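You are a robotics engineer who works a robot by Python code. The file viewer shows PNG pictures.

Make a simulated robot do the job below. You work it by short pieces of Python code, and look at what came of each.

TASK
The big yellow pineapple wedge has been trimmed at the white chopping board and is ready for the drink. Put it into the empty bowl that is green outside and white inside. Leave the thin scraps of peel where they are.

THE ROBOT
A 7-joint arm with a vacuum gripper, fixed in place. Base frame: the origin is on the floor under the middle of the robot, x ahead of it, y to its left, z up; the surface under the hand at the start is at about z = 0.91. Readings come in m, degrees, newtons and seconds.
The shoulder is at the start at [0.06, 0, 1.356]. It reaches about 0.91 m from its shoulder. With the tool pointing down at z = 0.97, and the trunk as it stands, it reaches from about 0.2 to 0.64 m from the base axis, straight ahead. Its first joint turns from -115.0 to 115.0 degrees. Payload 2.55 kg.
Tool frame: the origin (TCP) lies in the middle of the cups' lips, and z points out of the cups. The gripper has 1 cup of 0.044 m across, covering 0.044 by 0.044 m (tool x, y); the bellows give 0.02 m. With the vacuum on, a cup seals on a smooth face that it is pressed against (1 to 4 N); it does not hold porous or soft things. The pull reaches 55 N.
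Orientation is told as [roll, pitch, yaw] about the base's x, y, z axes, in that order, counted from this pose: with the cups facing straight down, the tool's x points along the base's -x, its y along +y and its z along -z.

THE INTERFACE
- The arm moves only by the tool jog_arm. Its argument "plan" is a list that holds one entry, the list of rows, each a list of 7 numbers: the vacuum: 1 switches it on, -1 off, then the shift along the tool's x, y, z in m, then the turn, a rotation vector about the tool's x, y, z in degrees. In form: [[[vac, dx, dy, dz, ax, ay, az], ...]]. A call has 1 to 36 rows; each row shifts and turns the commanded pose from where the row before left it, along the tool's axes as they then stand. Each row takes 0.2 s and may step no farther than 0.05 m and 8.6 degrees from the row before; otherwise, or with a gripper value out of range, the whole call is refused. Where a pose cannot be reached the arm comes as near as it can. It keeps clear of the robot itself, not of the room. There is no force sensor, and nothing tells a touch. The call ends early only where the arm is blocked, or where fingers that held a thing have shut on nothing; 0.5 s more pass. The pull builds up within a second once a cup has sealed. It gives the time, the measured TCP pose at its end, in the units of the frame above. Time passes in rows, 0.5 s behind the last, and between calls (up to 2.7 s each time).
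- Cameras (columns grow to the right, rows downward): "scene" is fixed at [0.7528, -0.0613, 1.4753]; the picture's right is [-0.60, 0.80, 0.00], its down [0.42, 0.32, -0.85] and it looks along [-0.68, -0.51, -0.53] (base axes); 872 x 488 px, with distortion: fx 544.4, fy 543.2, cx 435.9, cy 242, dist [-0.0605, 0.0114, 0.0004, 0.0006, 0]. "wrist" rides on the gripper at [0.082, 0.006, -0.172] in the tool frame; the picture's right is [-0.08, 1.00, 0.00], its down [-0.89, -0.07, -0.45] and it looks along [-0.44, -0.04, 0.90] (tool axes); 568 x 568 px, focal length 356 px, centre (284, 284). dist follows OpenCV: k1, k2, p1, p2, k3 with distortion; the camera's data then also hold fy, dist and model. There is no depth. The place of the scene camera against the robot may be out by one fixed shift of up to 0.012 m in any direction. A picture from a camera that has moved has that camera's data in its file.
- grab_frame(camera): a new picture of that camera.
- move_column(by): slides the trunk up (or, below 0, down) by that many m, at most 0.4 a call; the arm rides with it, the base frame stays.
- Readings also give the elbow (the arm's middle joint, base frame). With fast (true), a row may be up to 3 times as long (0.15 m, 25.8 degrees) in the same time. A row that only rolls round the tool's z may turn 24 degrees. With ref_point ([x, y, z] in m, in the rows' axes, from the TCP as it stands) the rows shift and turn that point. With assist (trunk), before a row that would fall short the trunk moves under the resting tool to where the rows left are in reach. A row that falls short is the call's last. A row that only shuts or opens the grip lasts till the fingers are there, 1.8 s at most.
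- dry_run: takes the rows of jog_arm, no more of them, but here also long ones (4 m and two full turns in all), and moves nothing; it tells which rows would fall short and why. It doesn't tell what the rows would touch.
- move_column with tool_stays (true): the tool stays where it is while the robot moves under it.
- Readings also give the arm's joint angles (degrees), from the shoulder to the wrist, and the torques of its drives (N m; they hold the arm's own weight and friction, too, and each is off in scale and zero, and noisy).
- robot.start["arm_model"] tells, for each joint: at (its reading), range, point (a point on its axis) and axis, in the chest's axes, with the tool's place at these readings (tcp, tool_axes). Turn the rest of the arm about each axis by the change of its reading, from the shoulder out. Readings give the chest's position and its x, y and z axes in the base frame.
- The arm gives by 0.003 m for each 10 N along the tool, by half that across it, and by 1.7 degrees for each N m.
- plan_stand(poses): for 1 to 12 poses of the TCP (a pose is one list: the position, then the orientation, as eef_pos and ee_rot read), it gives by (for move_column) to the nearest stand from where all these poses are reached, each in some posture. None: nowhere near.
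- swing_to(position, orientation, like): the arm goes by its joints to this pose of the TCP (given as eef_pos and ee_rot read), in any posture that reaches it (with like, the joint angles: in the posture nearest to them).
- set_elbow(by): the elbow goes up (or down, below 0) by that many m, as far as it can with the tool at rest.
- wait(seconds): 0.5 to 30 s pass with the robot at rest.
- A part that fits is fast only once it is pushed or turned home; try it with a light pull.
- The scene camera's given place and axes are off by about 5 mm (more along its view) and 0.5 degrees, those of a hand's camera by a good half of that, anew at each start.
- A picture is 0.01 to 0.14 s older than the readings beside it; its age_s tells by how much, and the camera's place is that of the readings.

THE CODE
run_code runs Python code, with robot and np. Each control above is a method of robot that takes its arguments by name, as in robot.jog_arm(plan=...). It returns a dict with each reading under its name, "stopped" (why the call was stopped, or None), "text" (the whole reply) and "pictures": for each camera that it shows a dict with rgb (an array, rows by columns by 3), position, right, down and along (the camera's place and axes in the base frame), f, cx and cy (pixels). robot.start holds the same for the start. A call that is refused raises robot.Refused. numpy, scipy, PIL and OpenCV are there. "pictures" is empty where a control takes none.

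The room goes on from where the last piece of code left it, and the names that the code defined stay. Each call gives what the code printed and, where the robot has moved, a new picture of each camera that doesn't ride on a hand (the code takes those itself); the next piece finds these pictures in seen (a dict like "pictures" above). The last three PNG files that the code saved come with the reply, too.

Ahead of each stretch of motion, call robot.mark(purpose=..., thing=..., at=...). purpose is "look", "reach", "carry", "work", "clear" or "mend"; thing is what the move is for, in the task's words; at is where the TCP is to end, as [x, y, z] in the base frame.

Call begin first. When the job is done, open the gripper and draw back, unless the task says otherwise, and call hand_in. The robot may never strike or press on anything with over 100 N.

Request:
begin()

```text
The code runs in /workdir/runs/start0.
t: 0.0
eef_pos: [0.2876, -0.274, 1.232]
ee_rot: [0.1, -0.1, -0.1]
joint angles: [50.2, 6.1, 3.7, 115.9, 0.0, 54.3, -50.2]
joint torques: [-0.42, -6.33, -8.56, -6.06, 0.08, 0.04, 0.06]
elbow: [0.1111, -0.0587, 1.6603]
trunk travel left (down, up): [-0.908, 0.082]
chest position: [0.0003, -0.0001, 1.3569]
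chest axes: [[1.0, 0.0002, 0.0], [-0.0002, 1.0, -0.0002], [0.0, 0.0002, 1.0]]
at 0 s; pictures: scene
```

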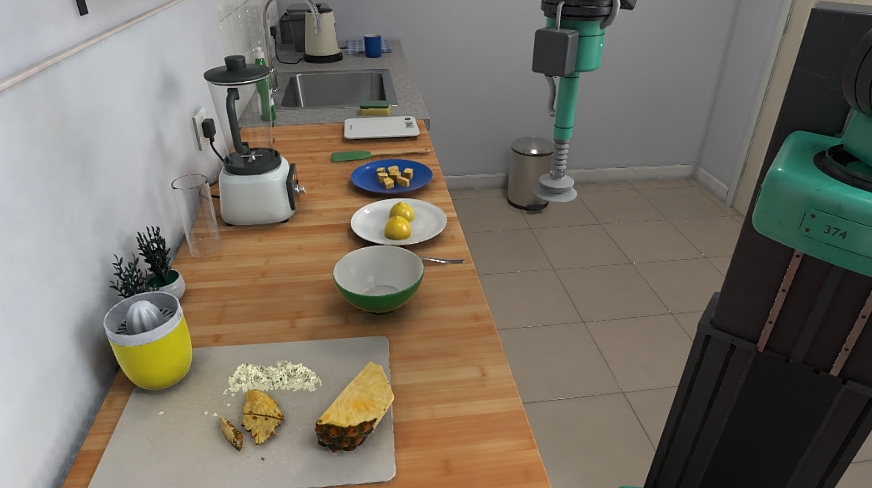

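```python
from PIL import Image
import cv2
print(robot.start.keys())
print(robot.start['text'])
print(robot.start['arm_model'])
s=robot.grab_frame(camera='scene'); w=robot.grab_frame(camera='wrist')
S0=s['pictures']['scene']; W0=w['pictures']['wrist']
for p in (S0,W0):
    print({k:v for k,v in p.items() if k!='rgb'})
Image.fromarray(S0['rgb']).resize((1744,976),Image.LANCZOS).save('s0.png')
Image.fromarray(S0['rgb'][330:480,280:430]).resize((900,900),Image.BICUBIC).save('s0c.png')
Image.fromarray(W0['rgb']).resize((1136,1136),Image.LANCZOS).save('w0.png')
```

```text
dict_keys(['stopped', 'text', 't', 'eef_pos', 'ee_rot', 'joint angles', 'joint torques', 'elbow', 'trunk travel left (down, up)', 'chest position', 'chest axes', 'pictures', 'arm_model'])
t: 0.0
eef_pos: [0.2876, -0.274, 1.232]
ee_rot: [0.1, -0.1, -0.1]
joint angles: [50.2, 6.1, 3.7, 115.9, 0.0, 54.3, -50.2]
joint torques: [-0.42, -6.33, -8.56, -6.06, 0.08, 0.04, 0.06]
elbow: [0.1111, -0.0587, 1.6603]
trunk travel left (down, up): [-0.908, 0.082]
chest position: [0.0003, -0.0001, 1.3569]
chest axes: [[1.0, 0.0002, 0.0], [-0.0002, 1.0, -0.0002], [0.0, 0.0002, 1.0]]
{'at': [50.23, 6.09, 3.7, 115.88, 0.0, 54.33, -50.23], 'range': [[-112.0, 112.0], [-18.0, 155.0], [-26.0, 95.0], [2.0, 147.0], [-164.0, 164.0], [-115.0, 55.0], [-172.0, 172.0]], 'point': [[0.06, -0.0002, -0.0998], [0.06, -0.0003, 0.0002], [0.0706, -0.0131, 0.1562], [0.1102, -0.0607, 0.3047], [0.1762, -0.1399, 0.2747], [0.2879, -0.2742, 0.1493], [0.2879, -0.2741, 0.0793]], 'axis': [[0.0, 0.0002, -1.0], [0.7686, 0.6397, 0.0001], [0.7686, 0.6397, 0.0001], [0.7686, 0.6397, 0.0001], [0.5197, -0.6243, -0.5832], [0.7686, 0.6398, 0.0001], [-0.0001, 0.0002, -1.0]], 'slides': [False, False, False, False, False, False, False], 'tcp': [0.2879, -0.2741, -0.1237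], 'tool_axes': [[-1.0, -0.0001, 0.0001], [-0.0001, 1.0, 0.0002], [-0.0001, 0.0002, -1.0]]}
{'position': array([ 0.7528, -0.0613,  1.4753]), 'right': array([-0.6028,  0.7979,  0.    ]), 'down': array([ 0.4208,  0.3179, -0.8496]), 'along': array([-0.6779, -0.5122, -0.5274]), 'f': 544.4, 'cx': 435.9, 'cy': 242.0, 'fy': 543.2, 'dist': array([-0.0605,  0.0114,  0.0004,  0.0006,  0.    ]), 'model': 'radial', 'age_s': 0.022}
{'position': array([ 0.2059, -0.2673,  1.4026]), 'right': array([ 0.0783,  0.9969, -0.0017]), 'down': array([ 0.8926, -0.0693,  0.4455]), 'along': array([ 0.444 , -0.0365, -0.8953]), 'f': 356.5, 'cx': 284.0, 'cy': 284.0, 'age_s': 0.017}
at 0 s; pictures: s0.png, s0c.png, w0.png
```

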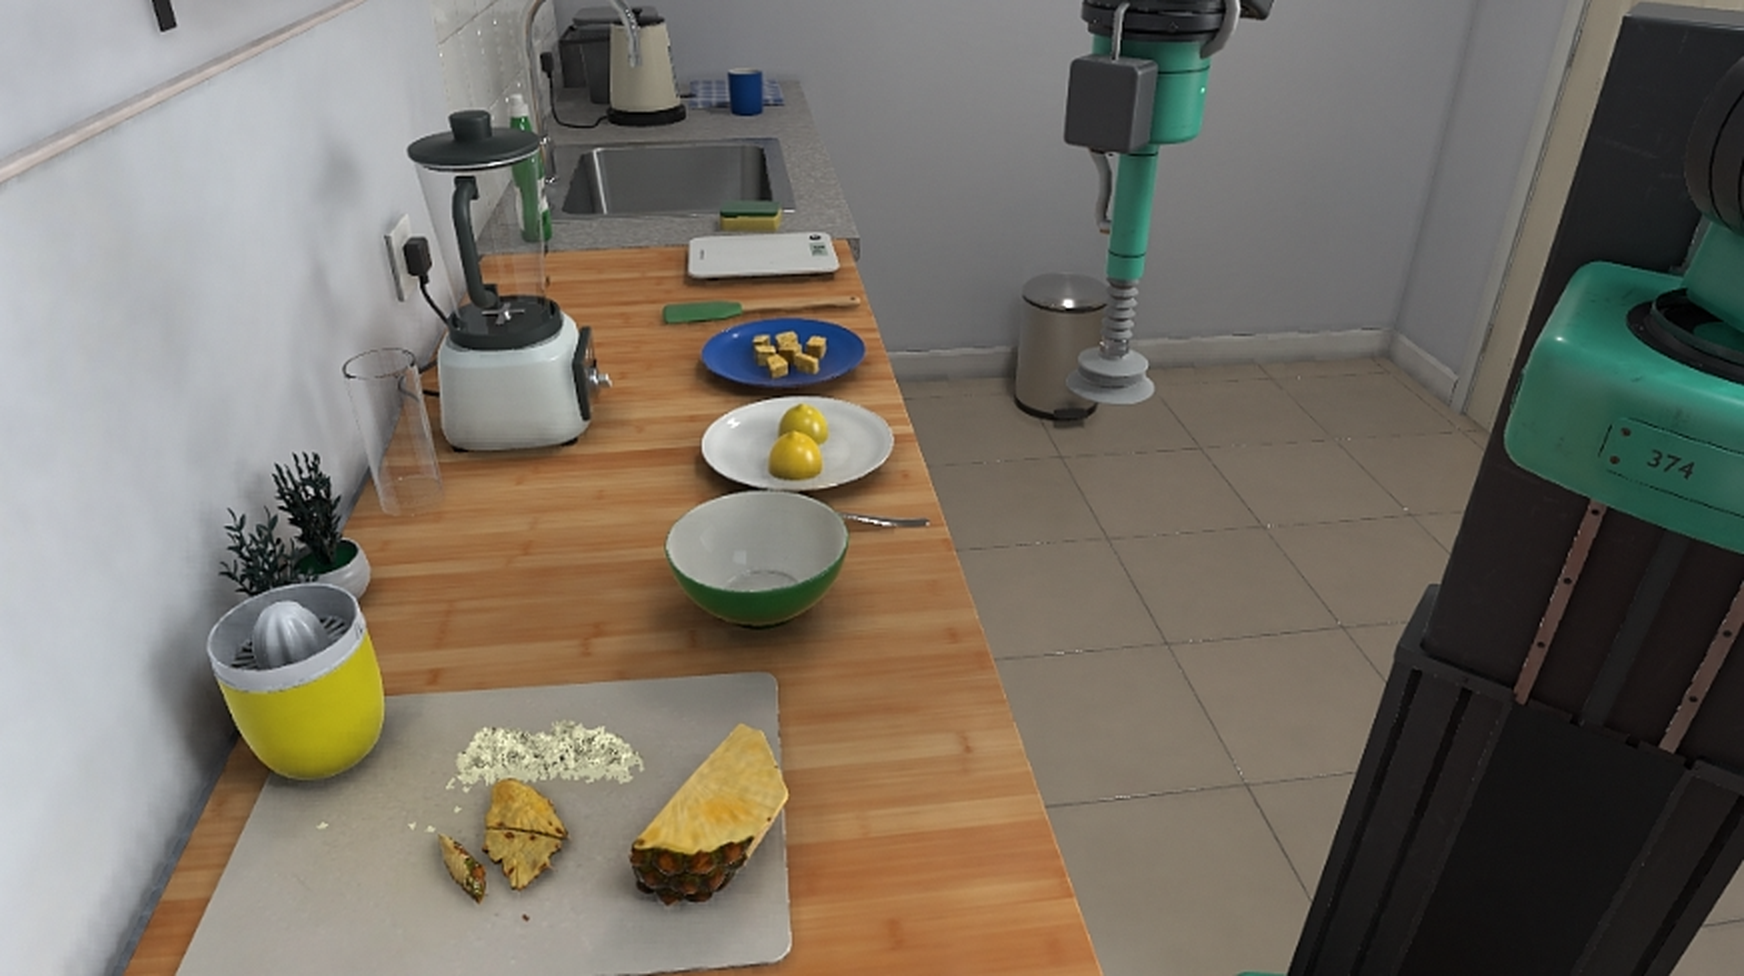

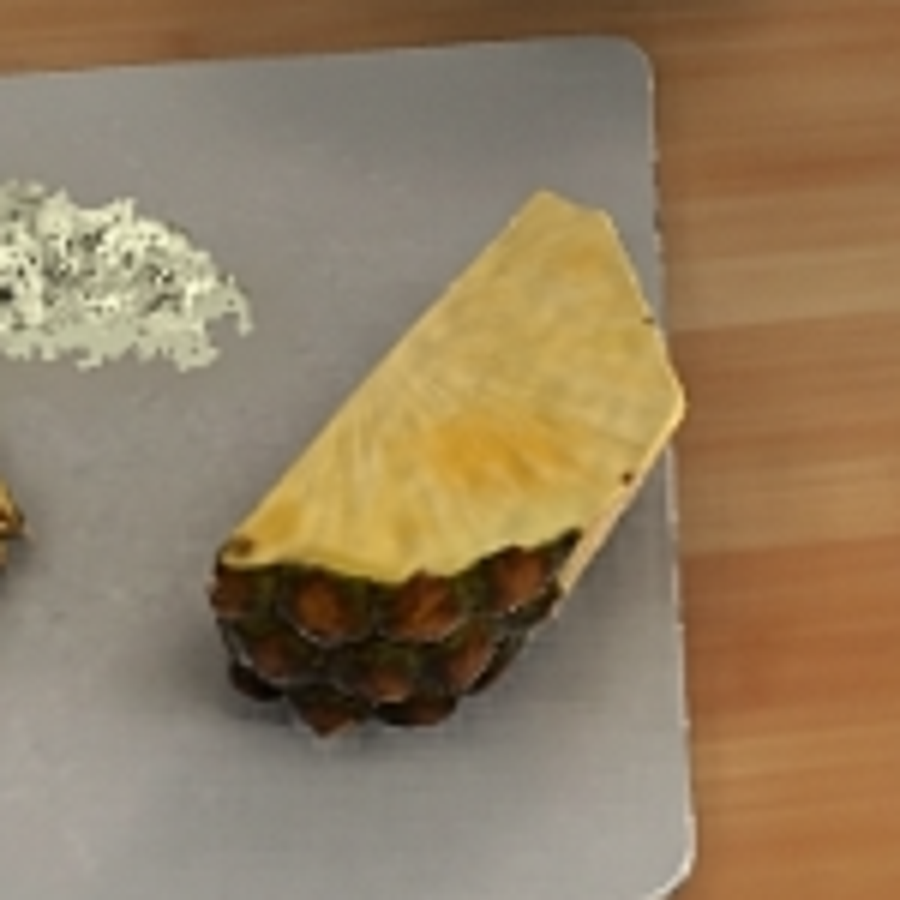

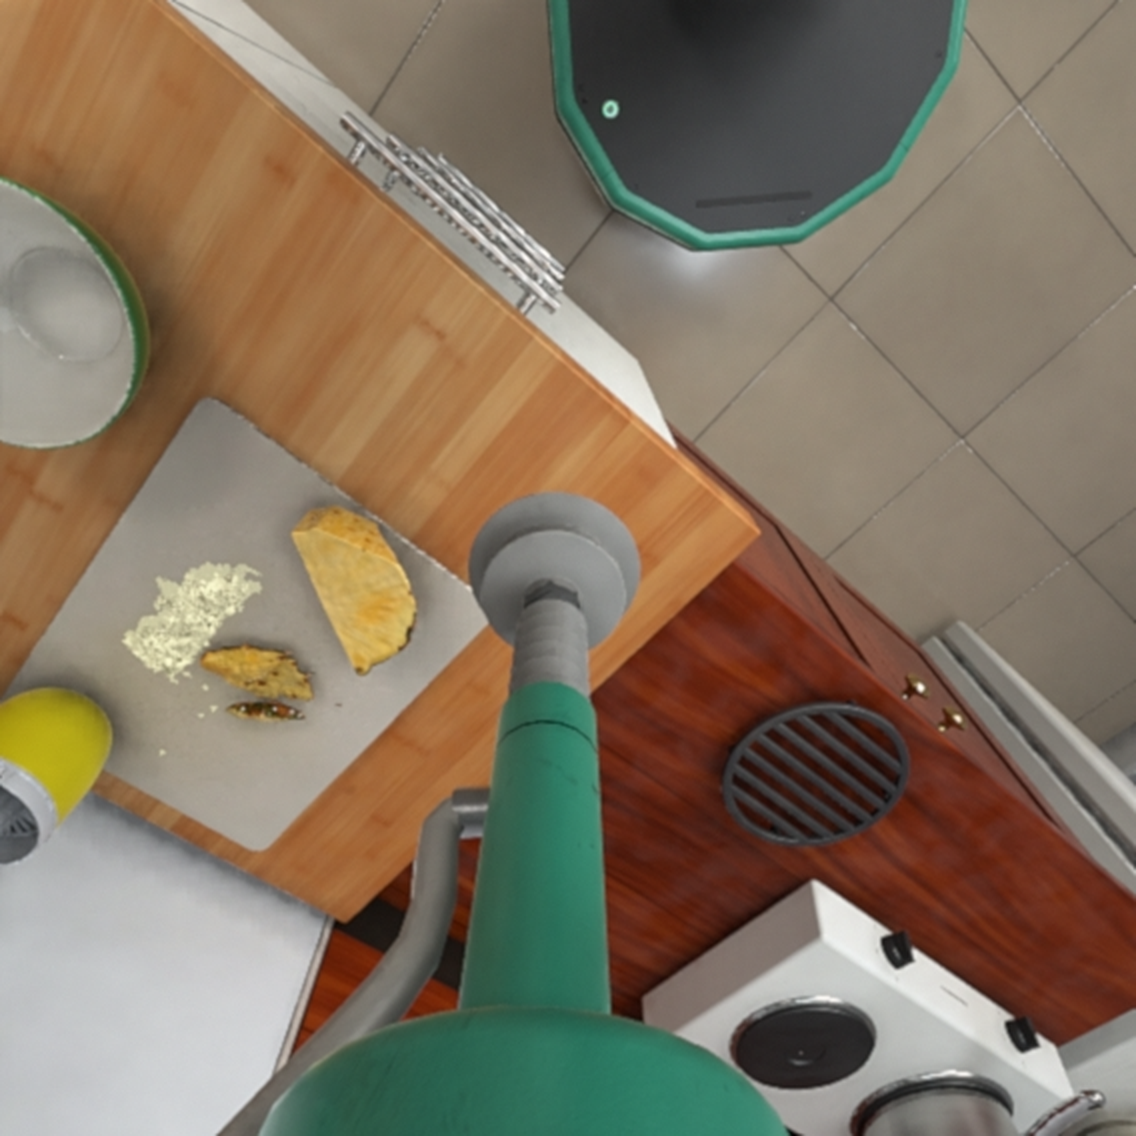

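```python
def crop(p,x0,y0,x1,y1,sc,name,grid=10):
    im=Image.fromarray(p['rgb'][y0:y1,x0:x1]).resize(((x1-x0)*sc,(y1-y0)*sc),Image.BICUBIC)
    a=np.array(im).copy()
    for x in range((x0//grid+1)*grid,x1,grid):
        X=int((x-x0+0.5)*sc); cv2.line(a,(X,0),(X,12),(255,0,0),1); cv2.putText(a,str(x),(X-12,25),0,0.4,(255,0,0),1)
    for y in range((y0//grid+1)*grid,y1,grid):
        Y=int((y-y0+0.5)*sc); cv2.line(a,(0,Y),(12,Y),(255,0,0),1); cv2.putText(a,str(y),(14,Y+4),0,0.4,(255,0,0),1)
    Image.fromarray(a).save(name)
def avg(cam,n=8):
    ps=[robot.grab_frame(camera=cam)['pictures'][cam] for _ in range(n)]
    p=dict(ps[0]); p['rgb']=np.mean([q['rgb'].astype(float) for q in ps],0).round().astype(np.uint8); return p
S0=avg('scene');W0=avg('wrist')
crop(S0,305,355,405,455,10,'a.png')
crop(W0,130,245,230,345,10,'b.png')
```

```text
at 0 s; pictures: a.png, b.png
```

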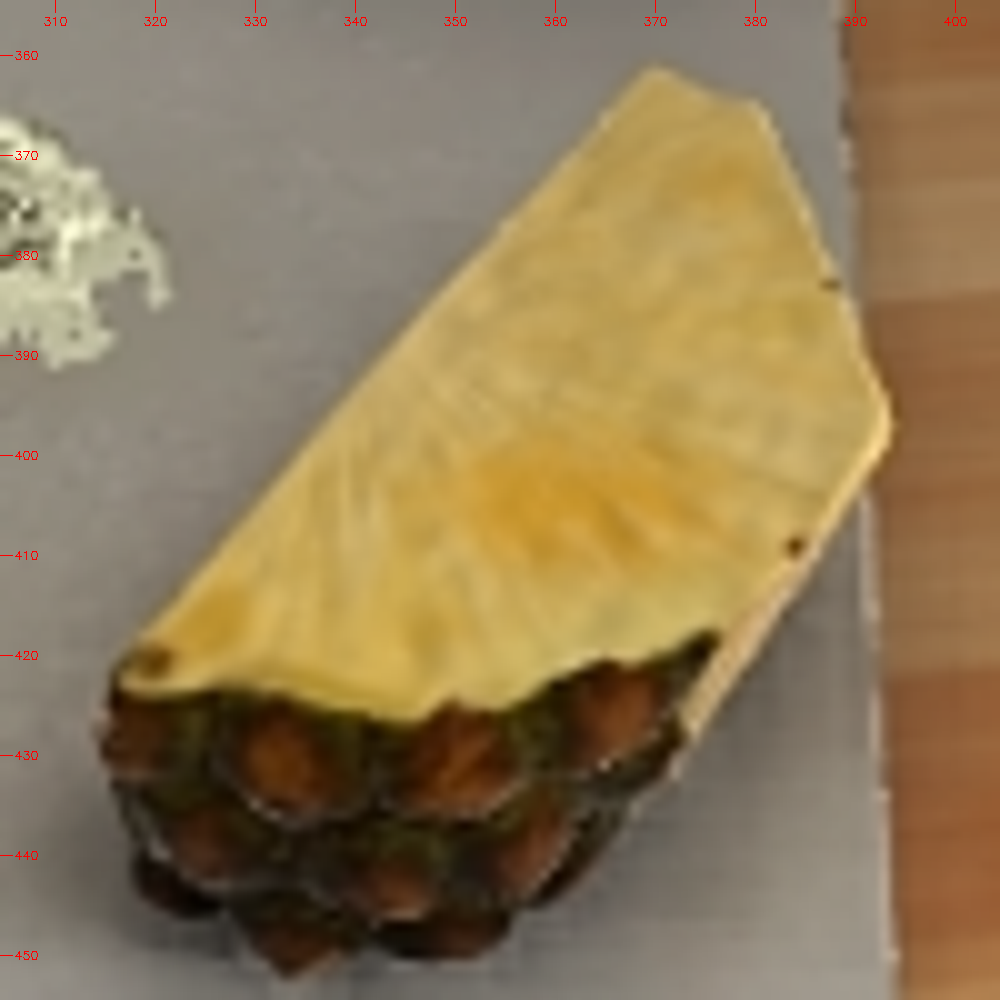

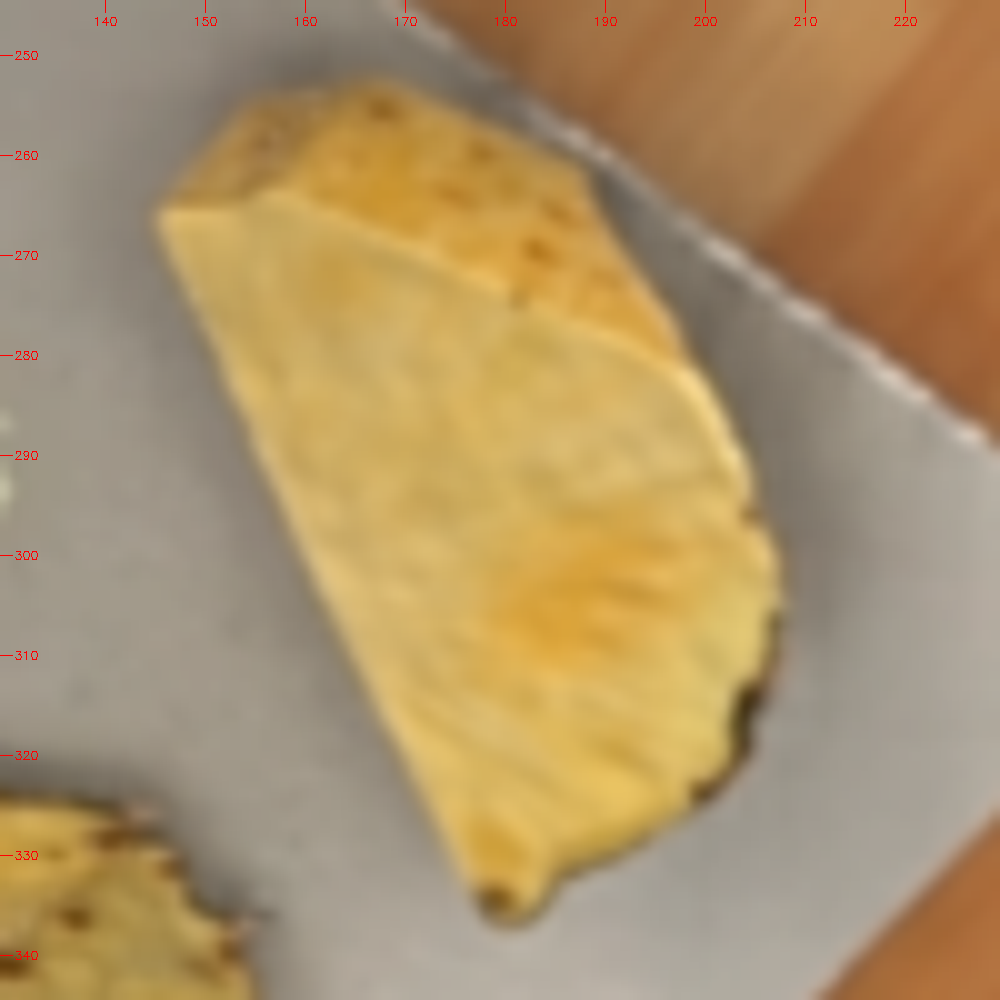

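```python
def ray(p,u,v):
    fx=p['f'];fy=p.get('fy',fx)
    K=np.array([[fx,0,p['cx']],[0,fy,p['cy']],[0,0,1.]])
    d=np.array(p.get('dist',np.zeros(5)),float)
    x,y=cv2.undistortPoints(np.array([[[u,v]]],float),K,d)[0,0]
    r=p['right']*x+p['down']*y+p['along']
    return np.array(p['position']),r/np.linalg.norm(r)
def proj(p,P):
    P=np.atleast_2d(P)-p['position']
    c=np.stack([P@p['right'],P@p['down'],P@p['along']],1)
    fx=p['f'];fy=p.get('fy',fx)
    K=np.array([[fx,0,p['cx']],[0,fy,p['cy']],[0,0,1.]])
    return cv2.projectPoints(c,np.zeros(3),np.zeros(3),K,np.array(p.get('dist',np.zeros(5)),float))[0][:,0]
def tri(*obs):
    A=np.zeros((3,3));b=np.zeros(3);rs=[ray(*o) for o in obs]
    for o,d in rs:
        M=np.eye(3)-np.outer(d,d);A+=M;b+=M@o
    P=np.linalg.solve(A,b)
    return P,[ (np.eye(3)-np.outer(d,d))@(P-o) for o,d in rs]
def onz(p,u,v,z):
    o,d=ray(p,u,v);return o+d*(z-o[2])/d[2]
np.set_printoptions(precision=4,suppress=True)
pairs={'tip':((370,361),(145.3,265.7)),'c2':((380.5,365),(157.5,263.7)),'speck1':((387.5,383),(181.3,274.3)),'c3':((393.5,396),(198,281.5)),'speck2':((384,409),(204.5,296)),'spot':((319.7,420.5),(179,334.3)),'orange':((358,404.5),(185,305.5)),'or2':((376,372.5),(162.5,272)),'or3':((326,416),(179,329.5)),'notch':((350,425),(199.5,323.5))}
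Ps={}
for k,(a,b) in pairs.items():
    P,r=tri((S0,*a),(W0,*b));Ps[k]=P;print(k,P,r[0])
A=np.array(list(Ps.values()));c=A.mean(0);u,s_,vt=np.linalg.svd(A-c);print(c,vt[2],s_,(A-c)@vt[2])
crop(S0,320,230,470,350,7,'a.png')
crop(W0,0,70,150,240,6,'b.png')
crop(S0,140,330,410,488,5,'c.png',20)
```

```text
tip [ 0.3807 -0.4623  0.9577] [ 0.0019 -0.0072  0.004 ]
c2 [ 0.3787 -0.445   0.9588] [ 0.0019 -0.0071  0.0037]
speck1 [ 0.3971 -0.4167  0.9579] [ 0.002  -0.0072  0.0034]
c3 [ 0.4096 -0.3958  0.9583] [ 0.0021 -0.0073  0.0032]
speck2 [ 0.4326 -0.391   0.9587] [ 0.002  -0.0071  0.0032]
spot [ 0.4924 -0.4396  0.9599] [ 0.0018 -0.0069  0.004 ]
orange [ 0.4459 -0.4217  0.958 ] [ 0.0019 -0.0069  0.0036]
or2 [ 0.3918 -0.4414  0.9576] [ 0.002  -0.0072  0.0038]
or3 [ 0.4836 -0.4377  0.9608] [ 0.0018 -0.0067  0.0038]
notch [ 0.4759 -0.4057  0.9606] [ 0.0019 -0.007   0.0035]
[ 0.4288 -0.4257  0.9589] [ 0.0232 -0.0046 -0.9997] [0.1322 0.0675 0.002 ] [ 0.0002 -0.001   0.0001 -0.0001  0.0001  0.0004  0.0012  0.0004 -0.0007
 -0.0007]
at 0 s; pictures: a.png, b.png, c.png
```

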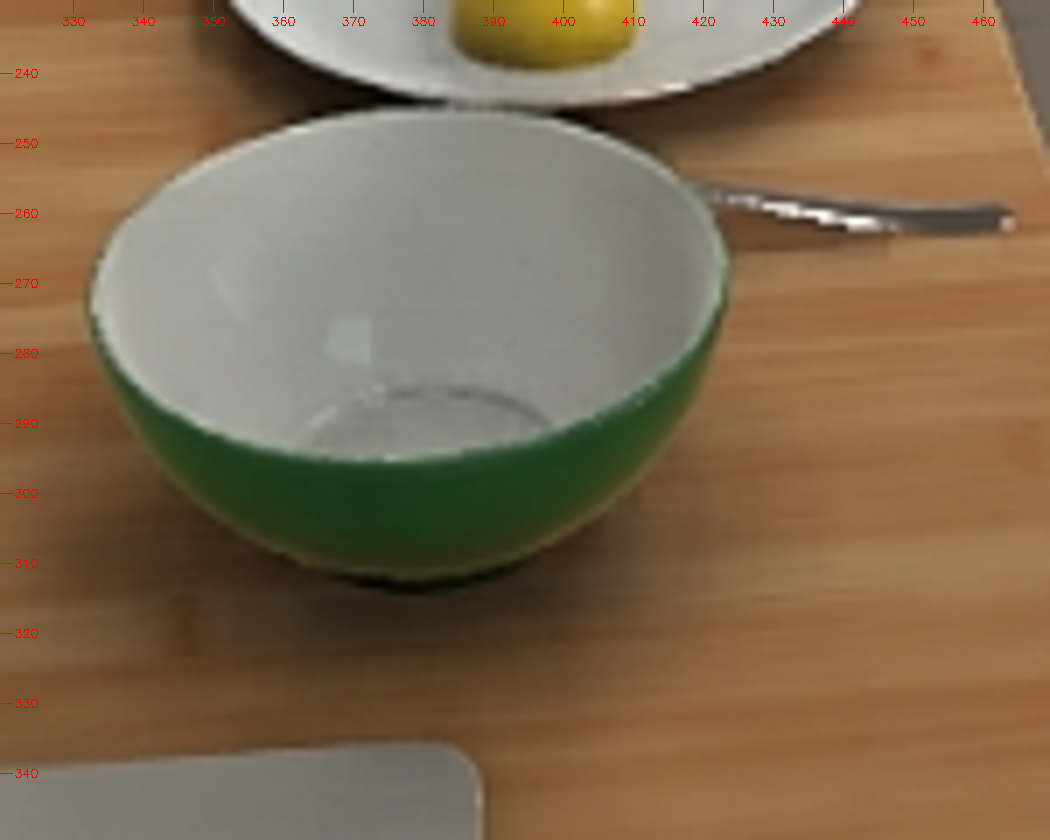

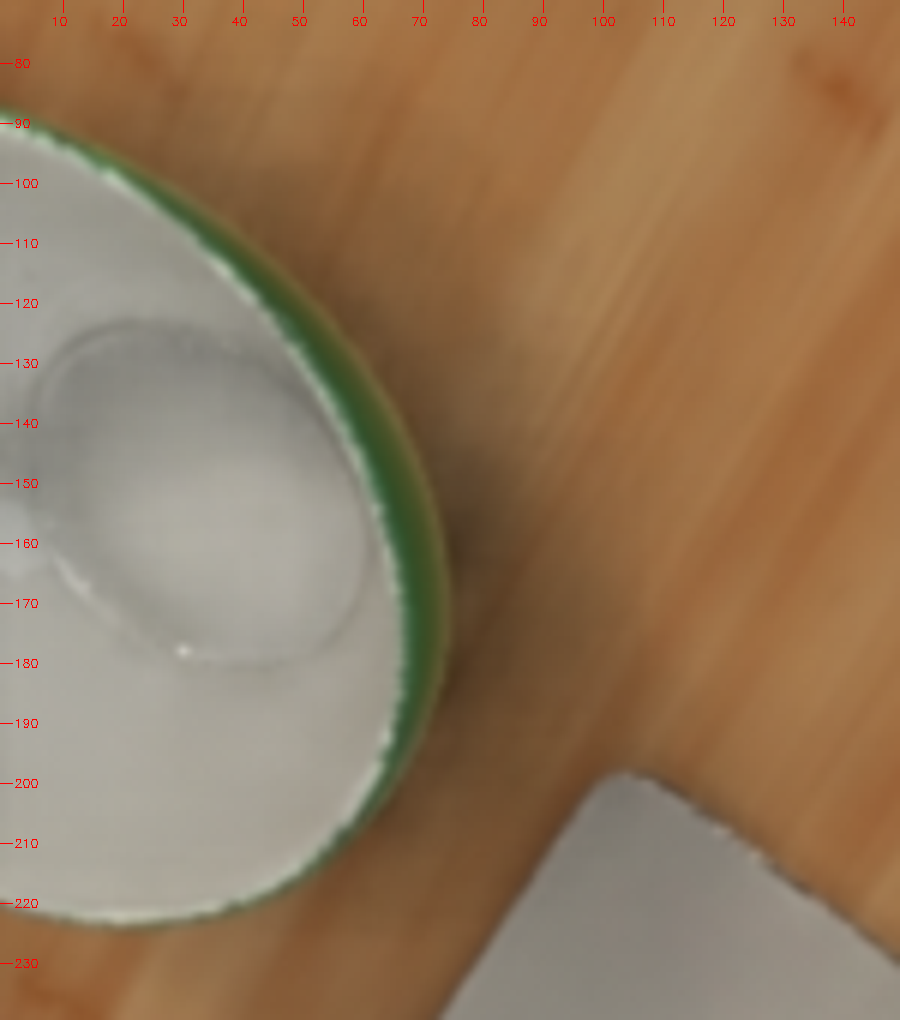

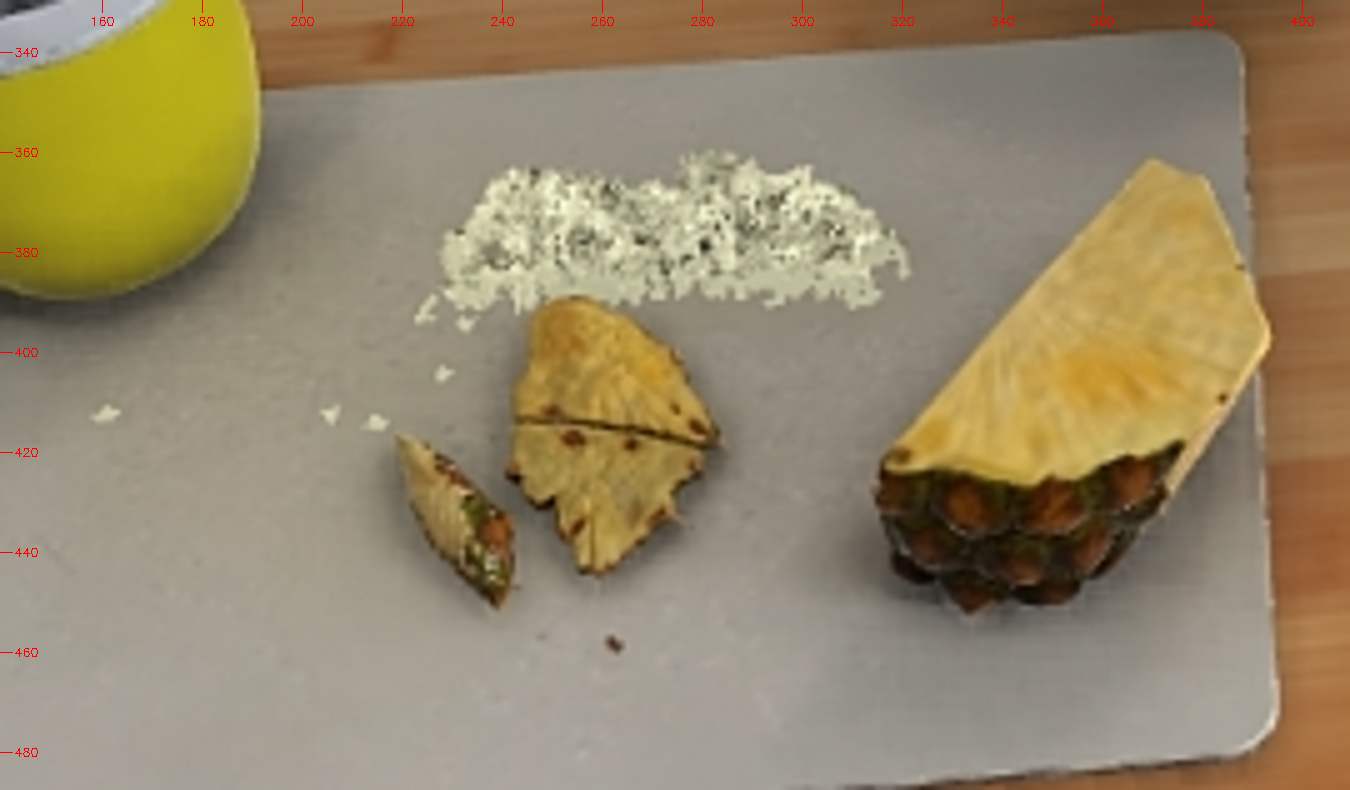

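```python
from scipy.spatial.transform import Rotation as Rot
R0=np.diag([-1.,1,-1])
def Rof(rpy): return Rot.from_euler('xyz',rpy,degrees=True).as_matrix()@R0
tcp=np.array(robot.start['eef_pos']);Rt=Rof(robot.start['ee_rot'])
th=np.linspace(0,2*np.pi,40)
def circ(c,r,R=np.eye(3)): return np.array(c)+ (np.stack([np.cos(th),np.sin(th),0*th],1)*r)@R.T
def crop2(p,x0,y0,x1,y1,sc,name,pts,grid=10):
    crop(p,x0,y0,x1,y1,sc,name,grid)
    a=np.array(Image.open(name))
    for q in proj(p,pts):
        cv2.circle(a,(int((q[0]-x0+.5)*sc),int((q[1]-y0+.5)*sc)),2,(255,0,255),-1)
    Image.fromarray(a).save(name)
pts=np.vstack([circ(tcp,0.022),[tcp+[0,0,z] for z in np.arange(0,0.2,0.01)]])
print(proj(S0,tcp),proj(W0,tcp))
crop2(S0,510,60,620,220,7,'a.png',pts)
crop2(W0,220,230,340,380,7,'b.png',pts)
crop(W0,50,270,260,440,5,'c.png',20)
```

```text
[[544.6652 186.4714]] [[284.0149 279.0788]]
at 0 s; pictures: a.png, b.png, c.png
```

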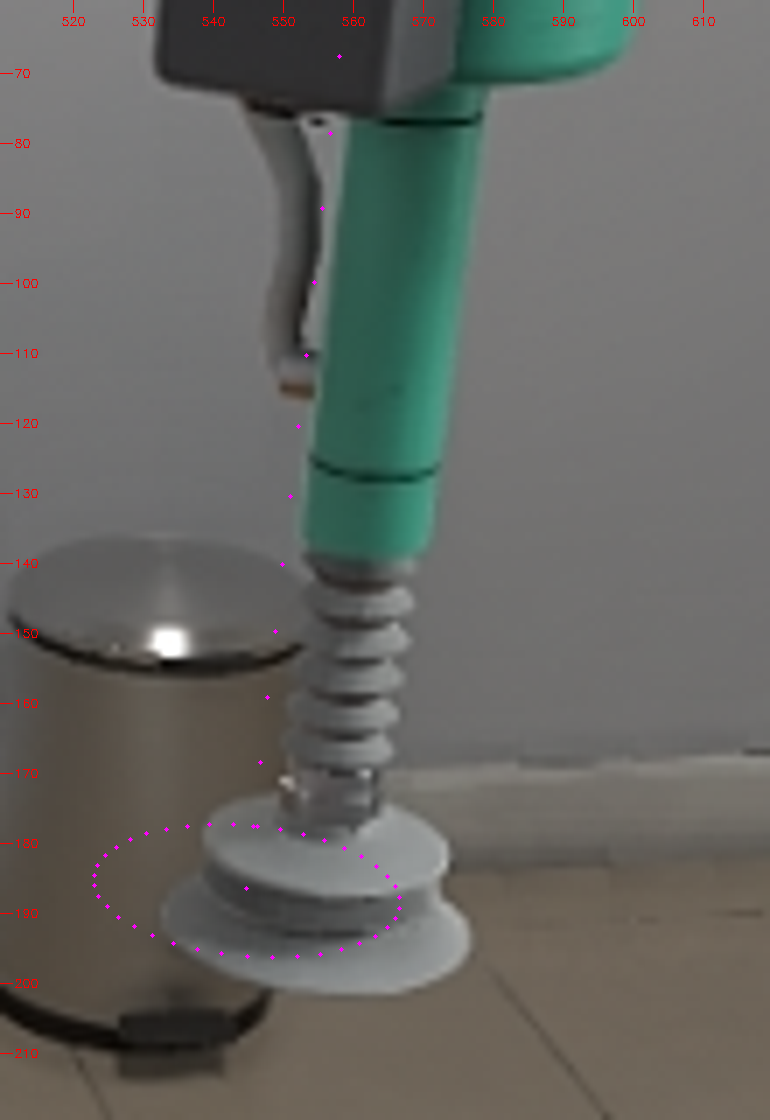

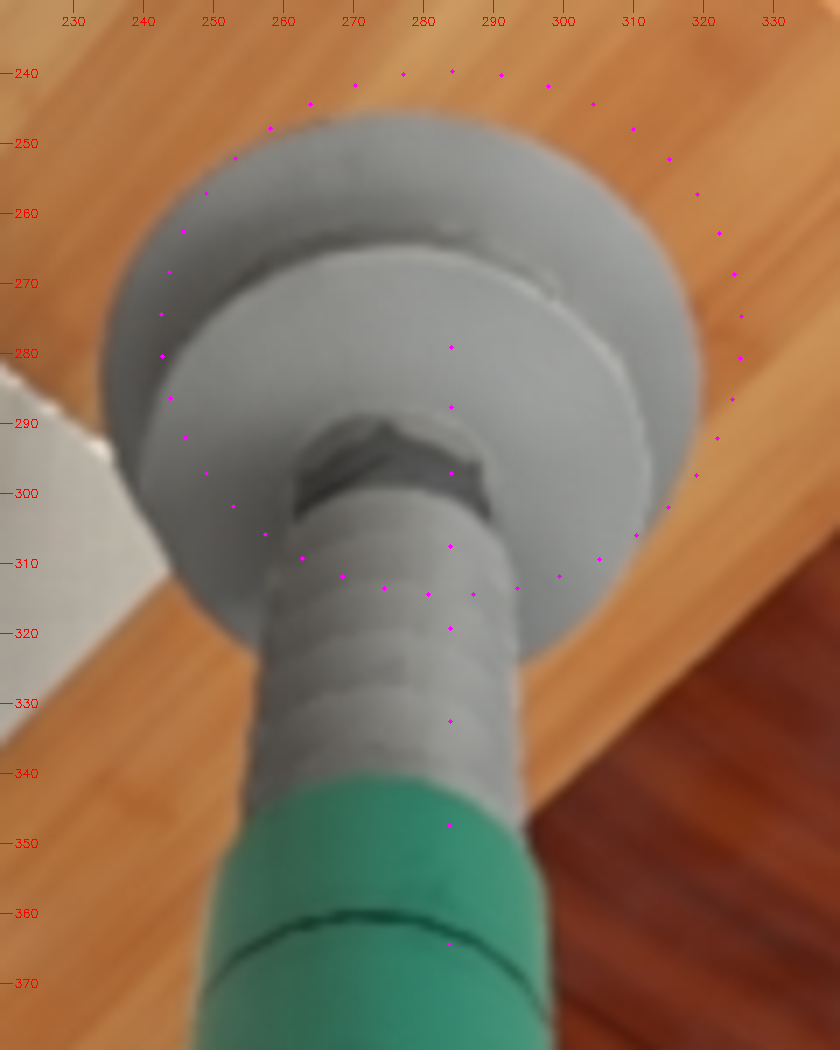

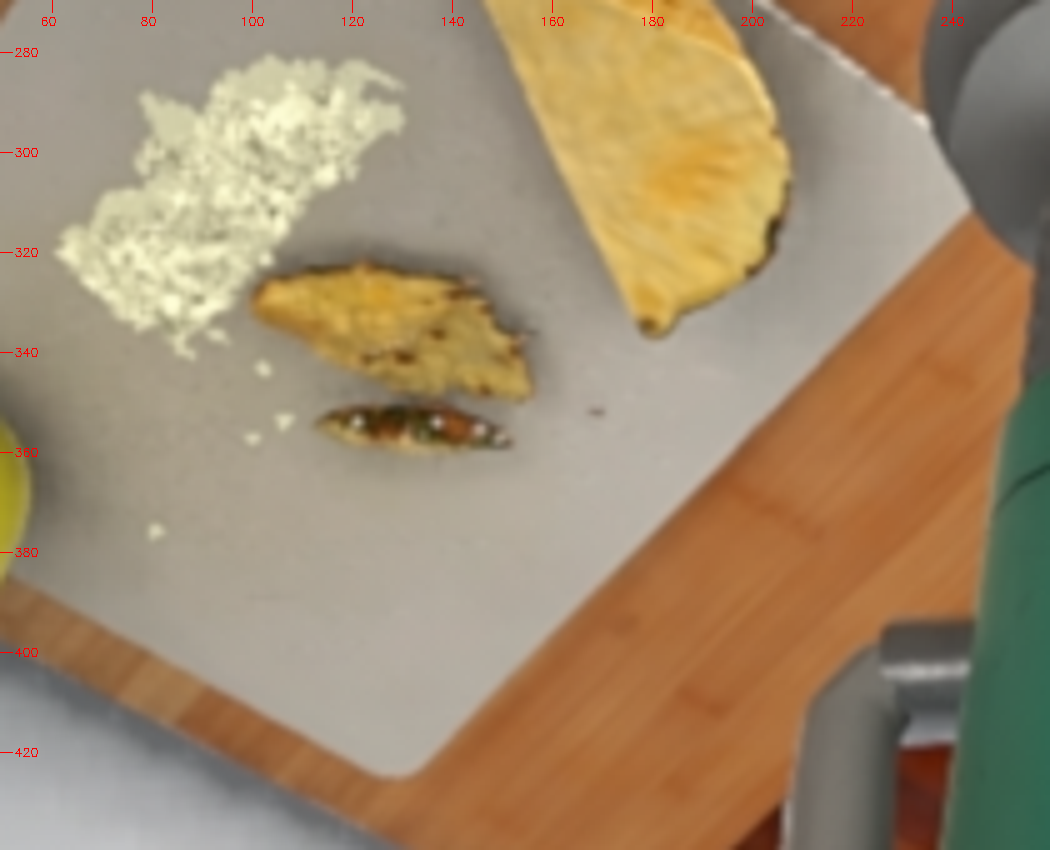

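```python
from scipy.optimize import least_squares
def corr(p,x):
    # x: shift (camera axes), rotvec (camera axes)
    M=np.stack([p['right'],p['down'],p['along']],1); u,_,vt=np.linalg.svd(M); M=u@vt
    q=dict(p); q['position']=p['position']+M@x[:3]; M2=M@Rot.from_rotvec(x[3:6]).as_matrix()
    q['right'],q['down'],q['along']=M2.T; return q
pairs.update({'cr1':((161,412.3),(80.7,375.7)),'cr2':((205.8,412.4),(100,357.2)),'cr3':((214.8,414.2),(106.5,353.8)),'cr4':((228.2,404.2),(102.3,343.2)),'seed':((262.4,458.4),(169,352)),'bcorner':((386.5,337.5),(103,197.7))})
lipS=[(532.5,190),(576.8,193.5),(556,201.4),(540,197.7),(570,199.7),(536,184.8),(574,188.3)]
lipW=[(233.7,283),(320,284),(277,245.3),(249,256),(305,256.5),(238,268),(316,268.5),(237,298.5)]
axS=[(563.1,125),(568.7,75),(561.7,137),(556,180)]
axW=[(273.1,372),(274.8,323),(275.7,298)]
def lipres(p,pts,T,R,r,dz):
    out=[]
    for u,v in pts:
        o,d=ray(p,u,v);o=R.T@(o-T);d=R.T@d;t=(-dz-o[2])/d[2];P=o+d*t
        n=np.array([P[0],P[1],0]);n=n/np.linalg.norm(n)*r;n[2]=-dz
        out.append(np.sign(np.hypot(P[0],P[1])-r)*np.linalg.norm(proj(p,T+R@n)[0]-[u,v]))
    return out
def axres(p,pts,T,R):
    a,b=proj(p,np.array([T,T-R[:,2]*0.08]));d=(b-a)/np.linalg.norm(b-a)
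    return [float(d[0]*(q[1]-a[1])-d[1]*(q[0]-a[0])) for q in pts]
sig=np.array([.007,.007,.009]+[np.radians(.4)]*3+[.0025,.0025,.004]+[np.radians(.25)]*3+[.0005,.001])
def res(x):
    S=corr(S0,x[:6]);W=corr(W0,x[6:12]);r=list(x/sig)
    for k,(a,b) in pairs.items():
        P,_=tri((S,*a),(W,*b)); r+=list((proj(S,P)[0]-a)/.5)+list((proj(W,P)[0]-b)/.5)
    r+=list(np.array(lipres(S,lipS,tcp,Rt,.022+x[12],x[13])+lipres(W,lipW,tcp,Rt,.022+x[12],x[13])+axres(S,axS,tcp,Rt)+axres(W,axW,tcp,Rt))/.7)
    return np.array(r)
sol=least_squares(res,np.zeros(14),x_scale=sig,diff_step=None);X=sol.x;print(X,X/sig,sol.cost)
S=corr(S0,X[:6]);W=corr(W0,X[6:12])
for k,(a,b) in pairs.items():
    P,r=tri((S,*a),(W,*b));Ps[k]=P;print(k,P,r[0])
rimS=[(332,273),(423.8,267),(380,244.5),(376,295.7),(350,251.5),(410,251),(345,289.3),(410,286.3),(337.5,260),(420,258.5),(360,294.3),(395,292.7)]
rimW=[(0,89),(20,98.7),(40,115),(54,135),(63.5,155),(67.3,178),(65,196),(55,211),(40,221),(20,223.7),(2,221.5)]
def rres(b): return lipres(S,rimS,b[:3],np.eye(3),b[3],0)+lipres(W,rimW,b[:3],np.eye(3),b[3],0)
so=least_squares(rres,[*onz(S,378,270,.98),.07]);print('rim',so.x,np.abs(so.fun).max());rim=so.x
botS=[(380,284.5),(390,286),(398,290.5),(368,288),(363,292)]
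botW=[(22,122.5),(5,138),(8,160),(30,178),(42,180.5),(56,174),(61,160),(48,133),(10,127)]
so=least_squares(lambda b:lipres(S,botS,b[:3],np.eye(3),b[3],0)+lipres(W,botW,b[:3],np.eye(3),b[3],0),[*rim[:2],.92,.03]);print('bottom',so.x,np.abs(so.fun).max())
```

```text
[-0.0051 -0.0025  0.0009  0.0039 -0.0079 -0.006   0.0036 -0.0035  0.003
  0.0009  0.0008  0.0025  0.0003  0.0004] [-0.7249 -0.3588  0.1013  0.5583 -1.1334 -0.8562  1.4516 -1.4156  0.7397
  0.2055  0.184   0.5781  0.644   0.3816] 10.056740072090276
tip [ 0.381  -0.4661  0.9556] [-0.      0.0002 -0.0001]
c2 [ 0.3789 -0.4485  0.9571] [-0.0001  0.0003 -0.0002]
speck1 [ 0.3971 -0.4199  0.9566] [-0.0001  0.0002 -0.0001]
c3 [ 0.4094 -0.3989  0.9572] [-0.      0.0001 -0.    ]
speck2 [ 0.4324 -0.394   0.9575] [-0.      0.0001 -0.0001]
spot [ 0.493  -0.4429  0.9575] [ 0.     -0.0002  0.0001]
orange [ 0.446  -0.4249  0.9562] [-0.      0.0001 -0.0001]
or2 [ 0.3919 -0.4449  0.9558] [-0.      0.0001 -0.0001]
or3 [ 0.4841 -0.441   0.9585] [-0.      0.0001 -0.    ]
notch [ 0.476  -0.4087  0.9588] [ 0.     -0.0001  0.0001]
cr1 [ 0.5938 -0.6502  0.9133] [-0.      0.0001 -0.0001]
cr2 [ 0.5563 -0.603   0.9142] [ 0.0001 -0.0003  0.0003]
cr3 [ 0.5505 -0.5904  0.9142] [ 0. -0.  0.]
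cr4 [ 0.5291 -0.5913  0.9139] [-0.      0.0001 -0.0001]
seed [ 0.5543 -0.4844  0.9154] [ 0. -0.  0.]
bcorner [ 0.2948 -0.5178  0.91  ] [ 0.0002 -0.0007  0.0004]
rim [ 0.2318 -0.5876  0.9762  0.0743] 0.9270985217589424
bottom [ 0.2304 -0.5875  0.9162  0.0348] 0.8962608946858979
at 0 s; pictures: none, as the robot has not moved
```

```python
topS=[(370,361),(380.5,365),(389,384),(393.5,396),(386,409),(376,417.5),(365,420.5),(355,425),(345,426.5),(330,423.5),(317,423.5),(316,421),(343,391)]
top=np.array([onz(S,*q,.957) for q in topS]);print(top)
botW_=[(154,255),(167,252),(187.5,261.5)]
print(np.array([onz(W,*q,.914) for q in botW_]))
print(np.array([onz(S,*q,.916) for q in [(333,452),(352,450),(318,443),(324,446),(360,445),(372,432)]]))
cnt=(top[:,:2]*1000).astype(np.float32)
best=max(((cv2.pointPolygonTest(cnt,(float(x),float(y)),True),x,y) for x in np.arange(400,470,.5) for y in np.arange(-450,-400,.5)));print(best)
m=cv2.moments(cnt);print(m['m10']/m['m00'],m['m01']/m['m00'],cv2.minEnclosingCircle(cnt))
# bowl outer profile from silhouette
sil=[(333,279),(337,287),(342,294),(350,302),(360,308.5),(370,311.5),(380,312.3),(392,310),(402,305),(410,298),(417,288),(422,277)]
for z in np.arange(.915,.976,.005):
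    print(round(z,3), round(min(np.linalg.norm(onz(S,*q,z)[:2]-rim[:2]) for q in sil),4))
print(robot.plan_stand(poses=[[.434,-.426,1.05,0,0,0],[.434,-.426,.945,0,0,0],[.231,-.585,1.06,0,0,-25],[.231,-.585,.96,0,0,-25]])['text'])
```

```text
[[ 0.3819 -0.4653  0.957 ]
 [ 0.3788 -0.4489  0.957 ]
 [ 0.3975 -0.4171  0.957 ]
 [ 0.4092 -0.3991  0.957 ]
 [ 0.4306 -0.3925  0.957 ]
 [ 0.4478 -0.3932  0.957 ]
 [ 0.4592 -0.4004  0.957 ]
 [ 0.4714 -0.4051  0.957 ]
 [ 0.4803 -0.4128  0.957 ]
 [ 0.4882 -0.4301  0.957 ]
 [ 0.4978 -0.4422  0.957 ]
 [ 0.496  -0.446   0.957 ]
 [ 0.4423 -0.4551  0.957 ]]
[[ 0.3818 -0.4679  0.914 ]
 [ 0.3787 -0.448   0.914 ]
 [ 0.3958 -0.4213  0.914 ]]
[[ 0.495  -0.4238  0.916 ]
 [ 0.4786 -0.4077  0.916 ]
 [ 0.4974 -0.4481  0.916 ]
 [ 0.4958 -0.439   0.916 ]
 [ 0.4673 -0.4052  0.916 ]
 [ 0.4437 -0.4071  0.916 ]]
(31.517045562753065, np.float64(434.0), np.float64(-424.5))
434.8868896887524 -429.7908691547066 ((438.3232727050781, -446.049560546875), 59.5758171081543)
0.915 0.0379
0.92 0.0438
0.925 0.0496
0.93 0.0543
0.935 0.0575
0.94 0.0609
0.945 0.0641
0.95 0.066
0.955 0.0684
0.96 0.0707
0.965 0.072
0.97 0.0734
0.975 0.075
by: None
at 0 s; pictures: scene
```

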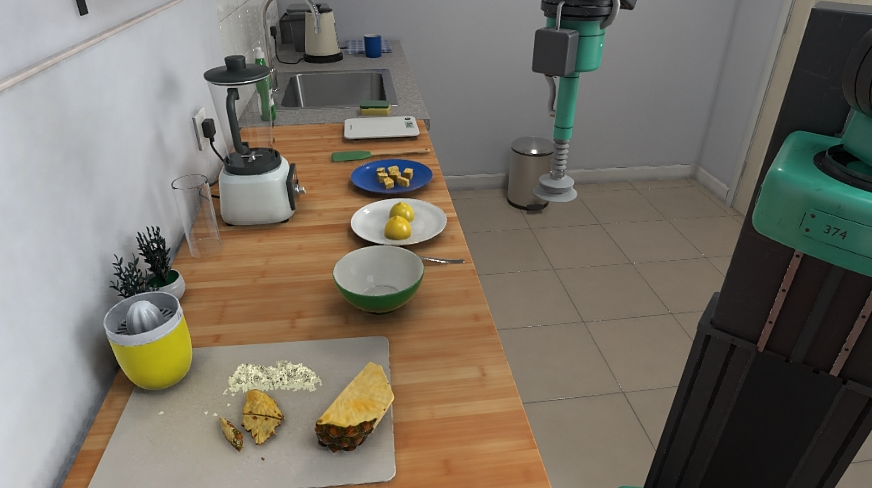

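```python
for p in [[.434,-.426,1.05,0,0,0],[.434,-.426,.945,0,0,0],[.231,-.585,1.06,0,0,-25],[.231,-.585,.98,0,0,-25],[.231,-.565,.98,0,0,-25],[.231,-.565,1.04,0,0,-25]]:
    print(p,robot.plan_stand(poses=[p])['text'])
am=robot.start['arm_model']
AT=np.array(am['at']);PT=np.array(am['point']);AX=np.array(am['axis']);RG=np.array(am['range'])
def fk(q,cz=1.3569,full=False):
    T=np.eye(4);pts=[]
    for i in range(7):
        pts.append((T@np.r_[PT[i],1])[:3]+[0,0,cz])
        R=Rot.from_rotvec(AX[i]/np.linalg.norm(AX[i])*np.radians(q[i]-AT[i])).as_matrix()
        M=np.eye(4);M[:3,:3]=R;M[:3,3]=PT[i]-R@PT[i];T=T@M
    p=(T@np.r_[am['tcp'],1])[:3]+[0,0,cz];R=T[:3,:3]@np.array(am['tool_axes']).T
    return (p,R,np.array(pts)) if full else (p,R)
def rows_to(p0,R_0,poses,vac):
    rows=[];p=np.array(p0);R=R_0
    for q,Q in poses:
        rows.append([vac,*(R.T@(np.array(q)-p)),*Rot.from_matrix(R.T@Q).as_rotvec(degrees=True)]);p=np.array(q);R=Q
    return [[float(v) for v in r] for r in rows]
ps=[([.434,-.426,1.03],Rof([0,0,0])),([.434,-.426,.945],Rof([0,0,0])),([.434,-.426,1.04],Rof([0,0,0])),([.228,-.566,1.04],Rof([0,0,0])),([.228,-.566,.98],Rof([0,0,0]))]
print(robot.dry_run(plan=[rows_to(tcp,Rt,ps,-1)])['text'])
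```

```text
[0.434, -0.426, 1.05, 0, 0, 0] by: 0.0
[0.434, -0.426, 0.945, 0, 0, 0] by: -0.1
[0.231, -0.585, 1.06, 0, 0, -25] by: None
[0.231, -0.585, 0.98, 0, 0, -25] by: None
[0.231, -0.565, 0.98, 0, 0, -25] by: 0.0
[0.231, -0.565, 1.04, 0, 0, -25] by: None
would fall short: row 4, 5 (row 4: joint 3, 6 at its end (1 is at the shoulder); short by 0.026 m and 1.0 degrees; another posture of the arm reaches the last pose; with assist the robot looks for a place from which the rows are in reach)
at 0 s; pictures: scene
```

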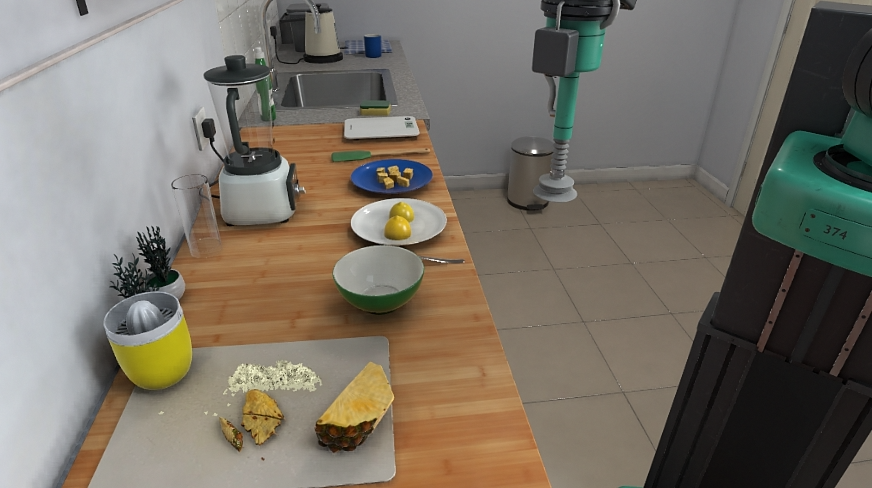

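```python
from scipy.optimize import minimize
def ik(p,R,cz=1.3569,q0=None,marg=1.0):
    q0=np.array([50,60,0,60,0,50,-50.]) if q0 is None else q0
    def f(q):
        a,B=fk(q,cz);return np.r_[(a-p)*1000,Rot.from_matrix(B.T@R).as_rotvec(degrees=True)*5,(q-q0)*1e-3]
    s=least_squares(f,np.clip(q0,RG[:,0]+marg+.01,RG[:,1]-marg-.01),bounds=(RG[:,0]+marg,RG[:,1]-marg));return s.x,np.linalg.norm(s.fun[:6])
G=np.array([.4355,-.4255,.957])
for z in (1.06,1.02,.957,.945,.935):
    print(z,*ik(np.r_[G[:2],z],R0))
def lean(a,yaw=0):
    d=np.array([rim[0]-.06,rim[1],0]);d/=np.linalg.norm(d)
    ax=np.cross([0,0,-1],d)
    return Rot.from_rotvec(ax*np.radians(a)).as_matrix()@Rof([0,0,yaw])
for a in (5,10,15,20,30):
    for z in (1.06,.97):
        print(a,z,*ik(np.array([.227,-.57,z]),lean(a,6)))
bot=np.array([[.3818,-.4679],[.3787,-.448],[.3958,-.4213],[.44,-.407],[.467,-.406],[.4786,-.409],[.494,-.424],[.497,-.448]]);bot=np.c_[bot,np.full(len(bot),.914)]
Wp=np.vstack([top,bot])-G
com=np.array([.437,-.432,.937])-G
pz=np.array([.914,.916,.92,.925,.93,.94,.95,.96,.97,.976,.9761]);pr=np.array([0,.035,.040,.045,.050,.057,.0625,.067,.0705,.072,.2])
def restz(xy,Rw):
    P=Wp@Rw.T;r=np.hypot(P[:,0]+xy[0],P[:,1]+xy[1]);h=np.interp(r,pr,pz)-P[:,2];return h.max(),h
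for a in (0,5,10,15,20,25,30,35,40,50):
    Rw=lean(a,6)@R0.T
    b=min((restz((x,y),Rw)[0],x,y) for x in np.arange(-.02,.02,.001) for y in np.arange(-.02,.04,.001))
    h=restz(b[1:],Rw)[1]
    print(a,np.array(b),'com',b[0]+(Rw@com)[2],np.array(b[1:])+(Rw@com)[:2],np.where(h>h.max()-.003)[0])
```

```text
1.06 [ 48.554   65.4559 -12.8504  73.25    -0.004   54.     -48.546 ] 0.7601523503616995
1.02 [ 48.5544  62.7444   2.849   62.7566  -0.0043  51.6377 -48.546 ] 7.116801776947216e-07
0.957 [ 48.5551  70.9306   3.5207  57.7467  -0.005   47.7897 -48.5461] 3.998093687714191e-06
0.945 [ 48.5552  72.7345   3.4879  56.4957  -0.0051  47.2696 -48.5461] 5.2003537018112076e-06
0.935 [ 48.5553  74.3063   3.4123  55.3736  -0.0051  46.8955 -48.5461] 6.375265835072706e-06
5 1.06 [ 73.6619  59.1888   1.8376  63.5746  -0.0036  50.3844 -79.6542] 1.3222646728062823e-05
5 0.97 [ 73.6621  69.7852   3.4147  57.7817  -0.0046  44.0037 -79.6534] 1.4315647862878642e-05
10 1.06 [ 73.6601  53.7452   4.7037  70.8399  -0.0114  40.6966 -79.6468] 1.866087707451624e-05
10 0.97 [ 73.6603  64.276    6.8593  64.9867  -0.0141  33.8633 -79.6441] 1.9447244334487408e-05
15 1.06 [ 73.6581  49.2418   7.3447  77.0386  -0.0236  31.3603 -79.6346] 2.5289913374273236e-05
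15 0.97 [ 73.6584  59.9225   9.9612  70.8847  -0.0309  24.2169 -79.627 ] 2.7583831853248346e-05
20 1.06 [ 73.6561  45.5119   9.8671  82.393   -0.0459  22.2133 -79.612 ] 3.329464417821403e-05
20 0.97 [ 73.6564  56.4801  12.8704  75.7743  -0.069   14.8606 -79.5883] 4.014364666660996e-05
30 1.06 [ 73.6516  40.2048  14.6028  91.0352  -0.3877   4.1426 -79.2686] 0.00011746705256912102
30 0.97 [ 73.6521  52.095   18.0517  83.2136   0.4783  -3.3751 -80.1336] 0.00013472212275179616
0 [ 0.9889 -0.005   0.021 ] com 0.9689140338690404 [-0.0028  0.0147] [13 14 19 20]
5 [ 0.9871 -0.006   0.023 ] com 0.9678021250088783 [-0.0033  0.015 ] [13 14 19]
10 [ 0.9852 -0.006   0.024 ] com 0.966611539714703 [-0.0029  0.0145] [13 14 19]
15 [ 0.9829 -0.006   0.024 ] com 0.9652653024980796 [-0.0024  0.0129] [13 14 19]
20 [ 0.9806 -0.007   0.026 ] com 0.9640428838588481 [-0.003   0.0135] [13 14 19]
25 [ 0.9782 -0.007   0.026 ] com 0.9629008032668038 [-0.0026  0.0122] [13 14 19]
30 [ 0.9756 -0.008   0.03  ] com 0.9616549402230524 [-0.0033  0.015 ] [14 19]
35 [ 0.9728 -0.009   0.033 ] com 0.9602174891711104 [-0.0039  0.0168] [14 19]
40 [ 0.9698 -0.009   0.033 ] com 0.958763382162164 [-0.0037  0.0158] [ 3 14 19]
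50 [ 0.964 -0.009  0.032] com 0.9562062464390293 [-0.0032  0.0133] [ 3  4 14 19]
at 0 s; pictures: none, as the robot has not moved
```

```python
from scipy.spatial.transform import Slerp
def ease(n):
    t=np.arange(1,n+1)/n;return (1-np.cos(np.pi*t))/2
def bez(P,s):
    P=[np.array(p,float) for p in P]
    while len(P)>1:P=[a*(1-s)+b*s for a,b in zip(P[:-1],P[1:])]
    return P[0]
def path(P,Ra,Rb,n):
    ss=np.linspace(0,1,400);c=np.array([bez(P,s) for s in ss]);L=np.r_[0,np.cumsum(np.linalg.norm(np.diff(c,axis=0),axis=1))]
    sl=Slerp([0,1],Rot.from_matrix([Ra,Rb]))
    return [(bez(P,np.interp(e*L[-1],L,ss)),sl(min(e,1)).as_matrix()) for e in ease(n)]
pre=np.r_[G[:2],1.01]
ps=path([tcp,[.42,-.41,1.11],pre],Rt,R0,11)
rows=rows_to(tcp,Rt,ps,-1)
print(max(np.linalg.norm(r[1:4]) for r in rows))
d=robot.dry_run(plan=[rows]);print(d['text'])
if 'would fall short: row' not in d['text']:
    robot.mark(purpose='reach',thing='big yellow pineapple wedge',at=[float(v) for v in G])
    r1=robot.jog_arm(plan=[rows]);print(r1['text'])
    W1r=avg('wrist');S1r=avg('scene');W1=corr(W1r,X[6:12]);S1=corr(S1r,X[:6])
    crop2(W1,170,100,400,360,4,'a.png',np.vstack([top,circ(G,.022),G]),20)
    crop2(S1,290,290,430,460,6,'b.png',np.vstack([circ(r1['eef_pos'],.022),circ(G,.022)]))
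```

```text
0.04460154981460172
every row is in reach
t: 3.3
eef_pos: [0.4361, -0.4232, 1.0096]
ee_rot: [0.1, -0.1, -0.1]
joint angles: [48.4, 63.1, 3.3, 63.1, 0.0, 50.5, -48.4]
joint torques: [-0.5, -13.44, -12.2, -5.41, 0.06, 0.11, 0.05]
elbow: [0.2568, -0.2223, 1.4573]
joints allow a turn about the tool's z of: [220.0, -120.0]
trunk travel left (down, up): [-0.908, 0.082]
chest position: [0.002, -0.0007, 1.3562]
chest axes: [[1.0, 0.0, -0.0009], [0.0, 1.0, 0.0007], [0.0009, -0.0007, 1.0]]
at 3 s; pictures: scene, a.png, b.png
```

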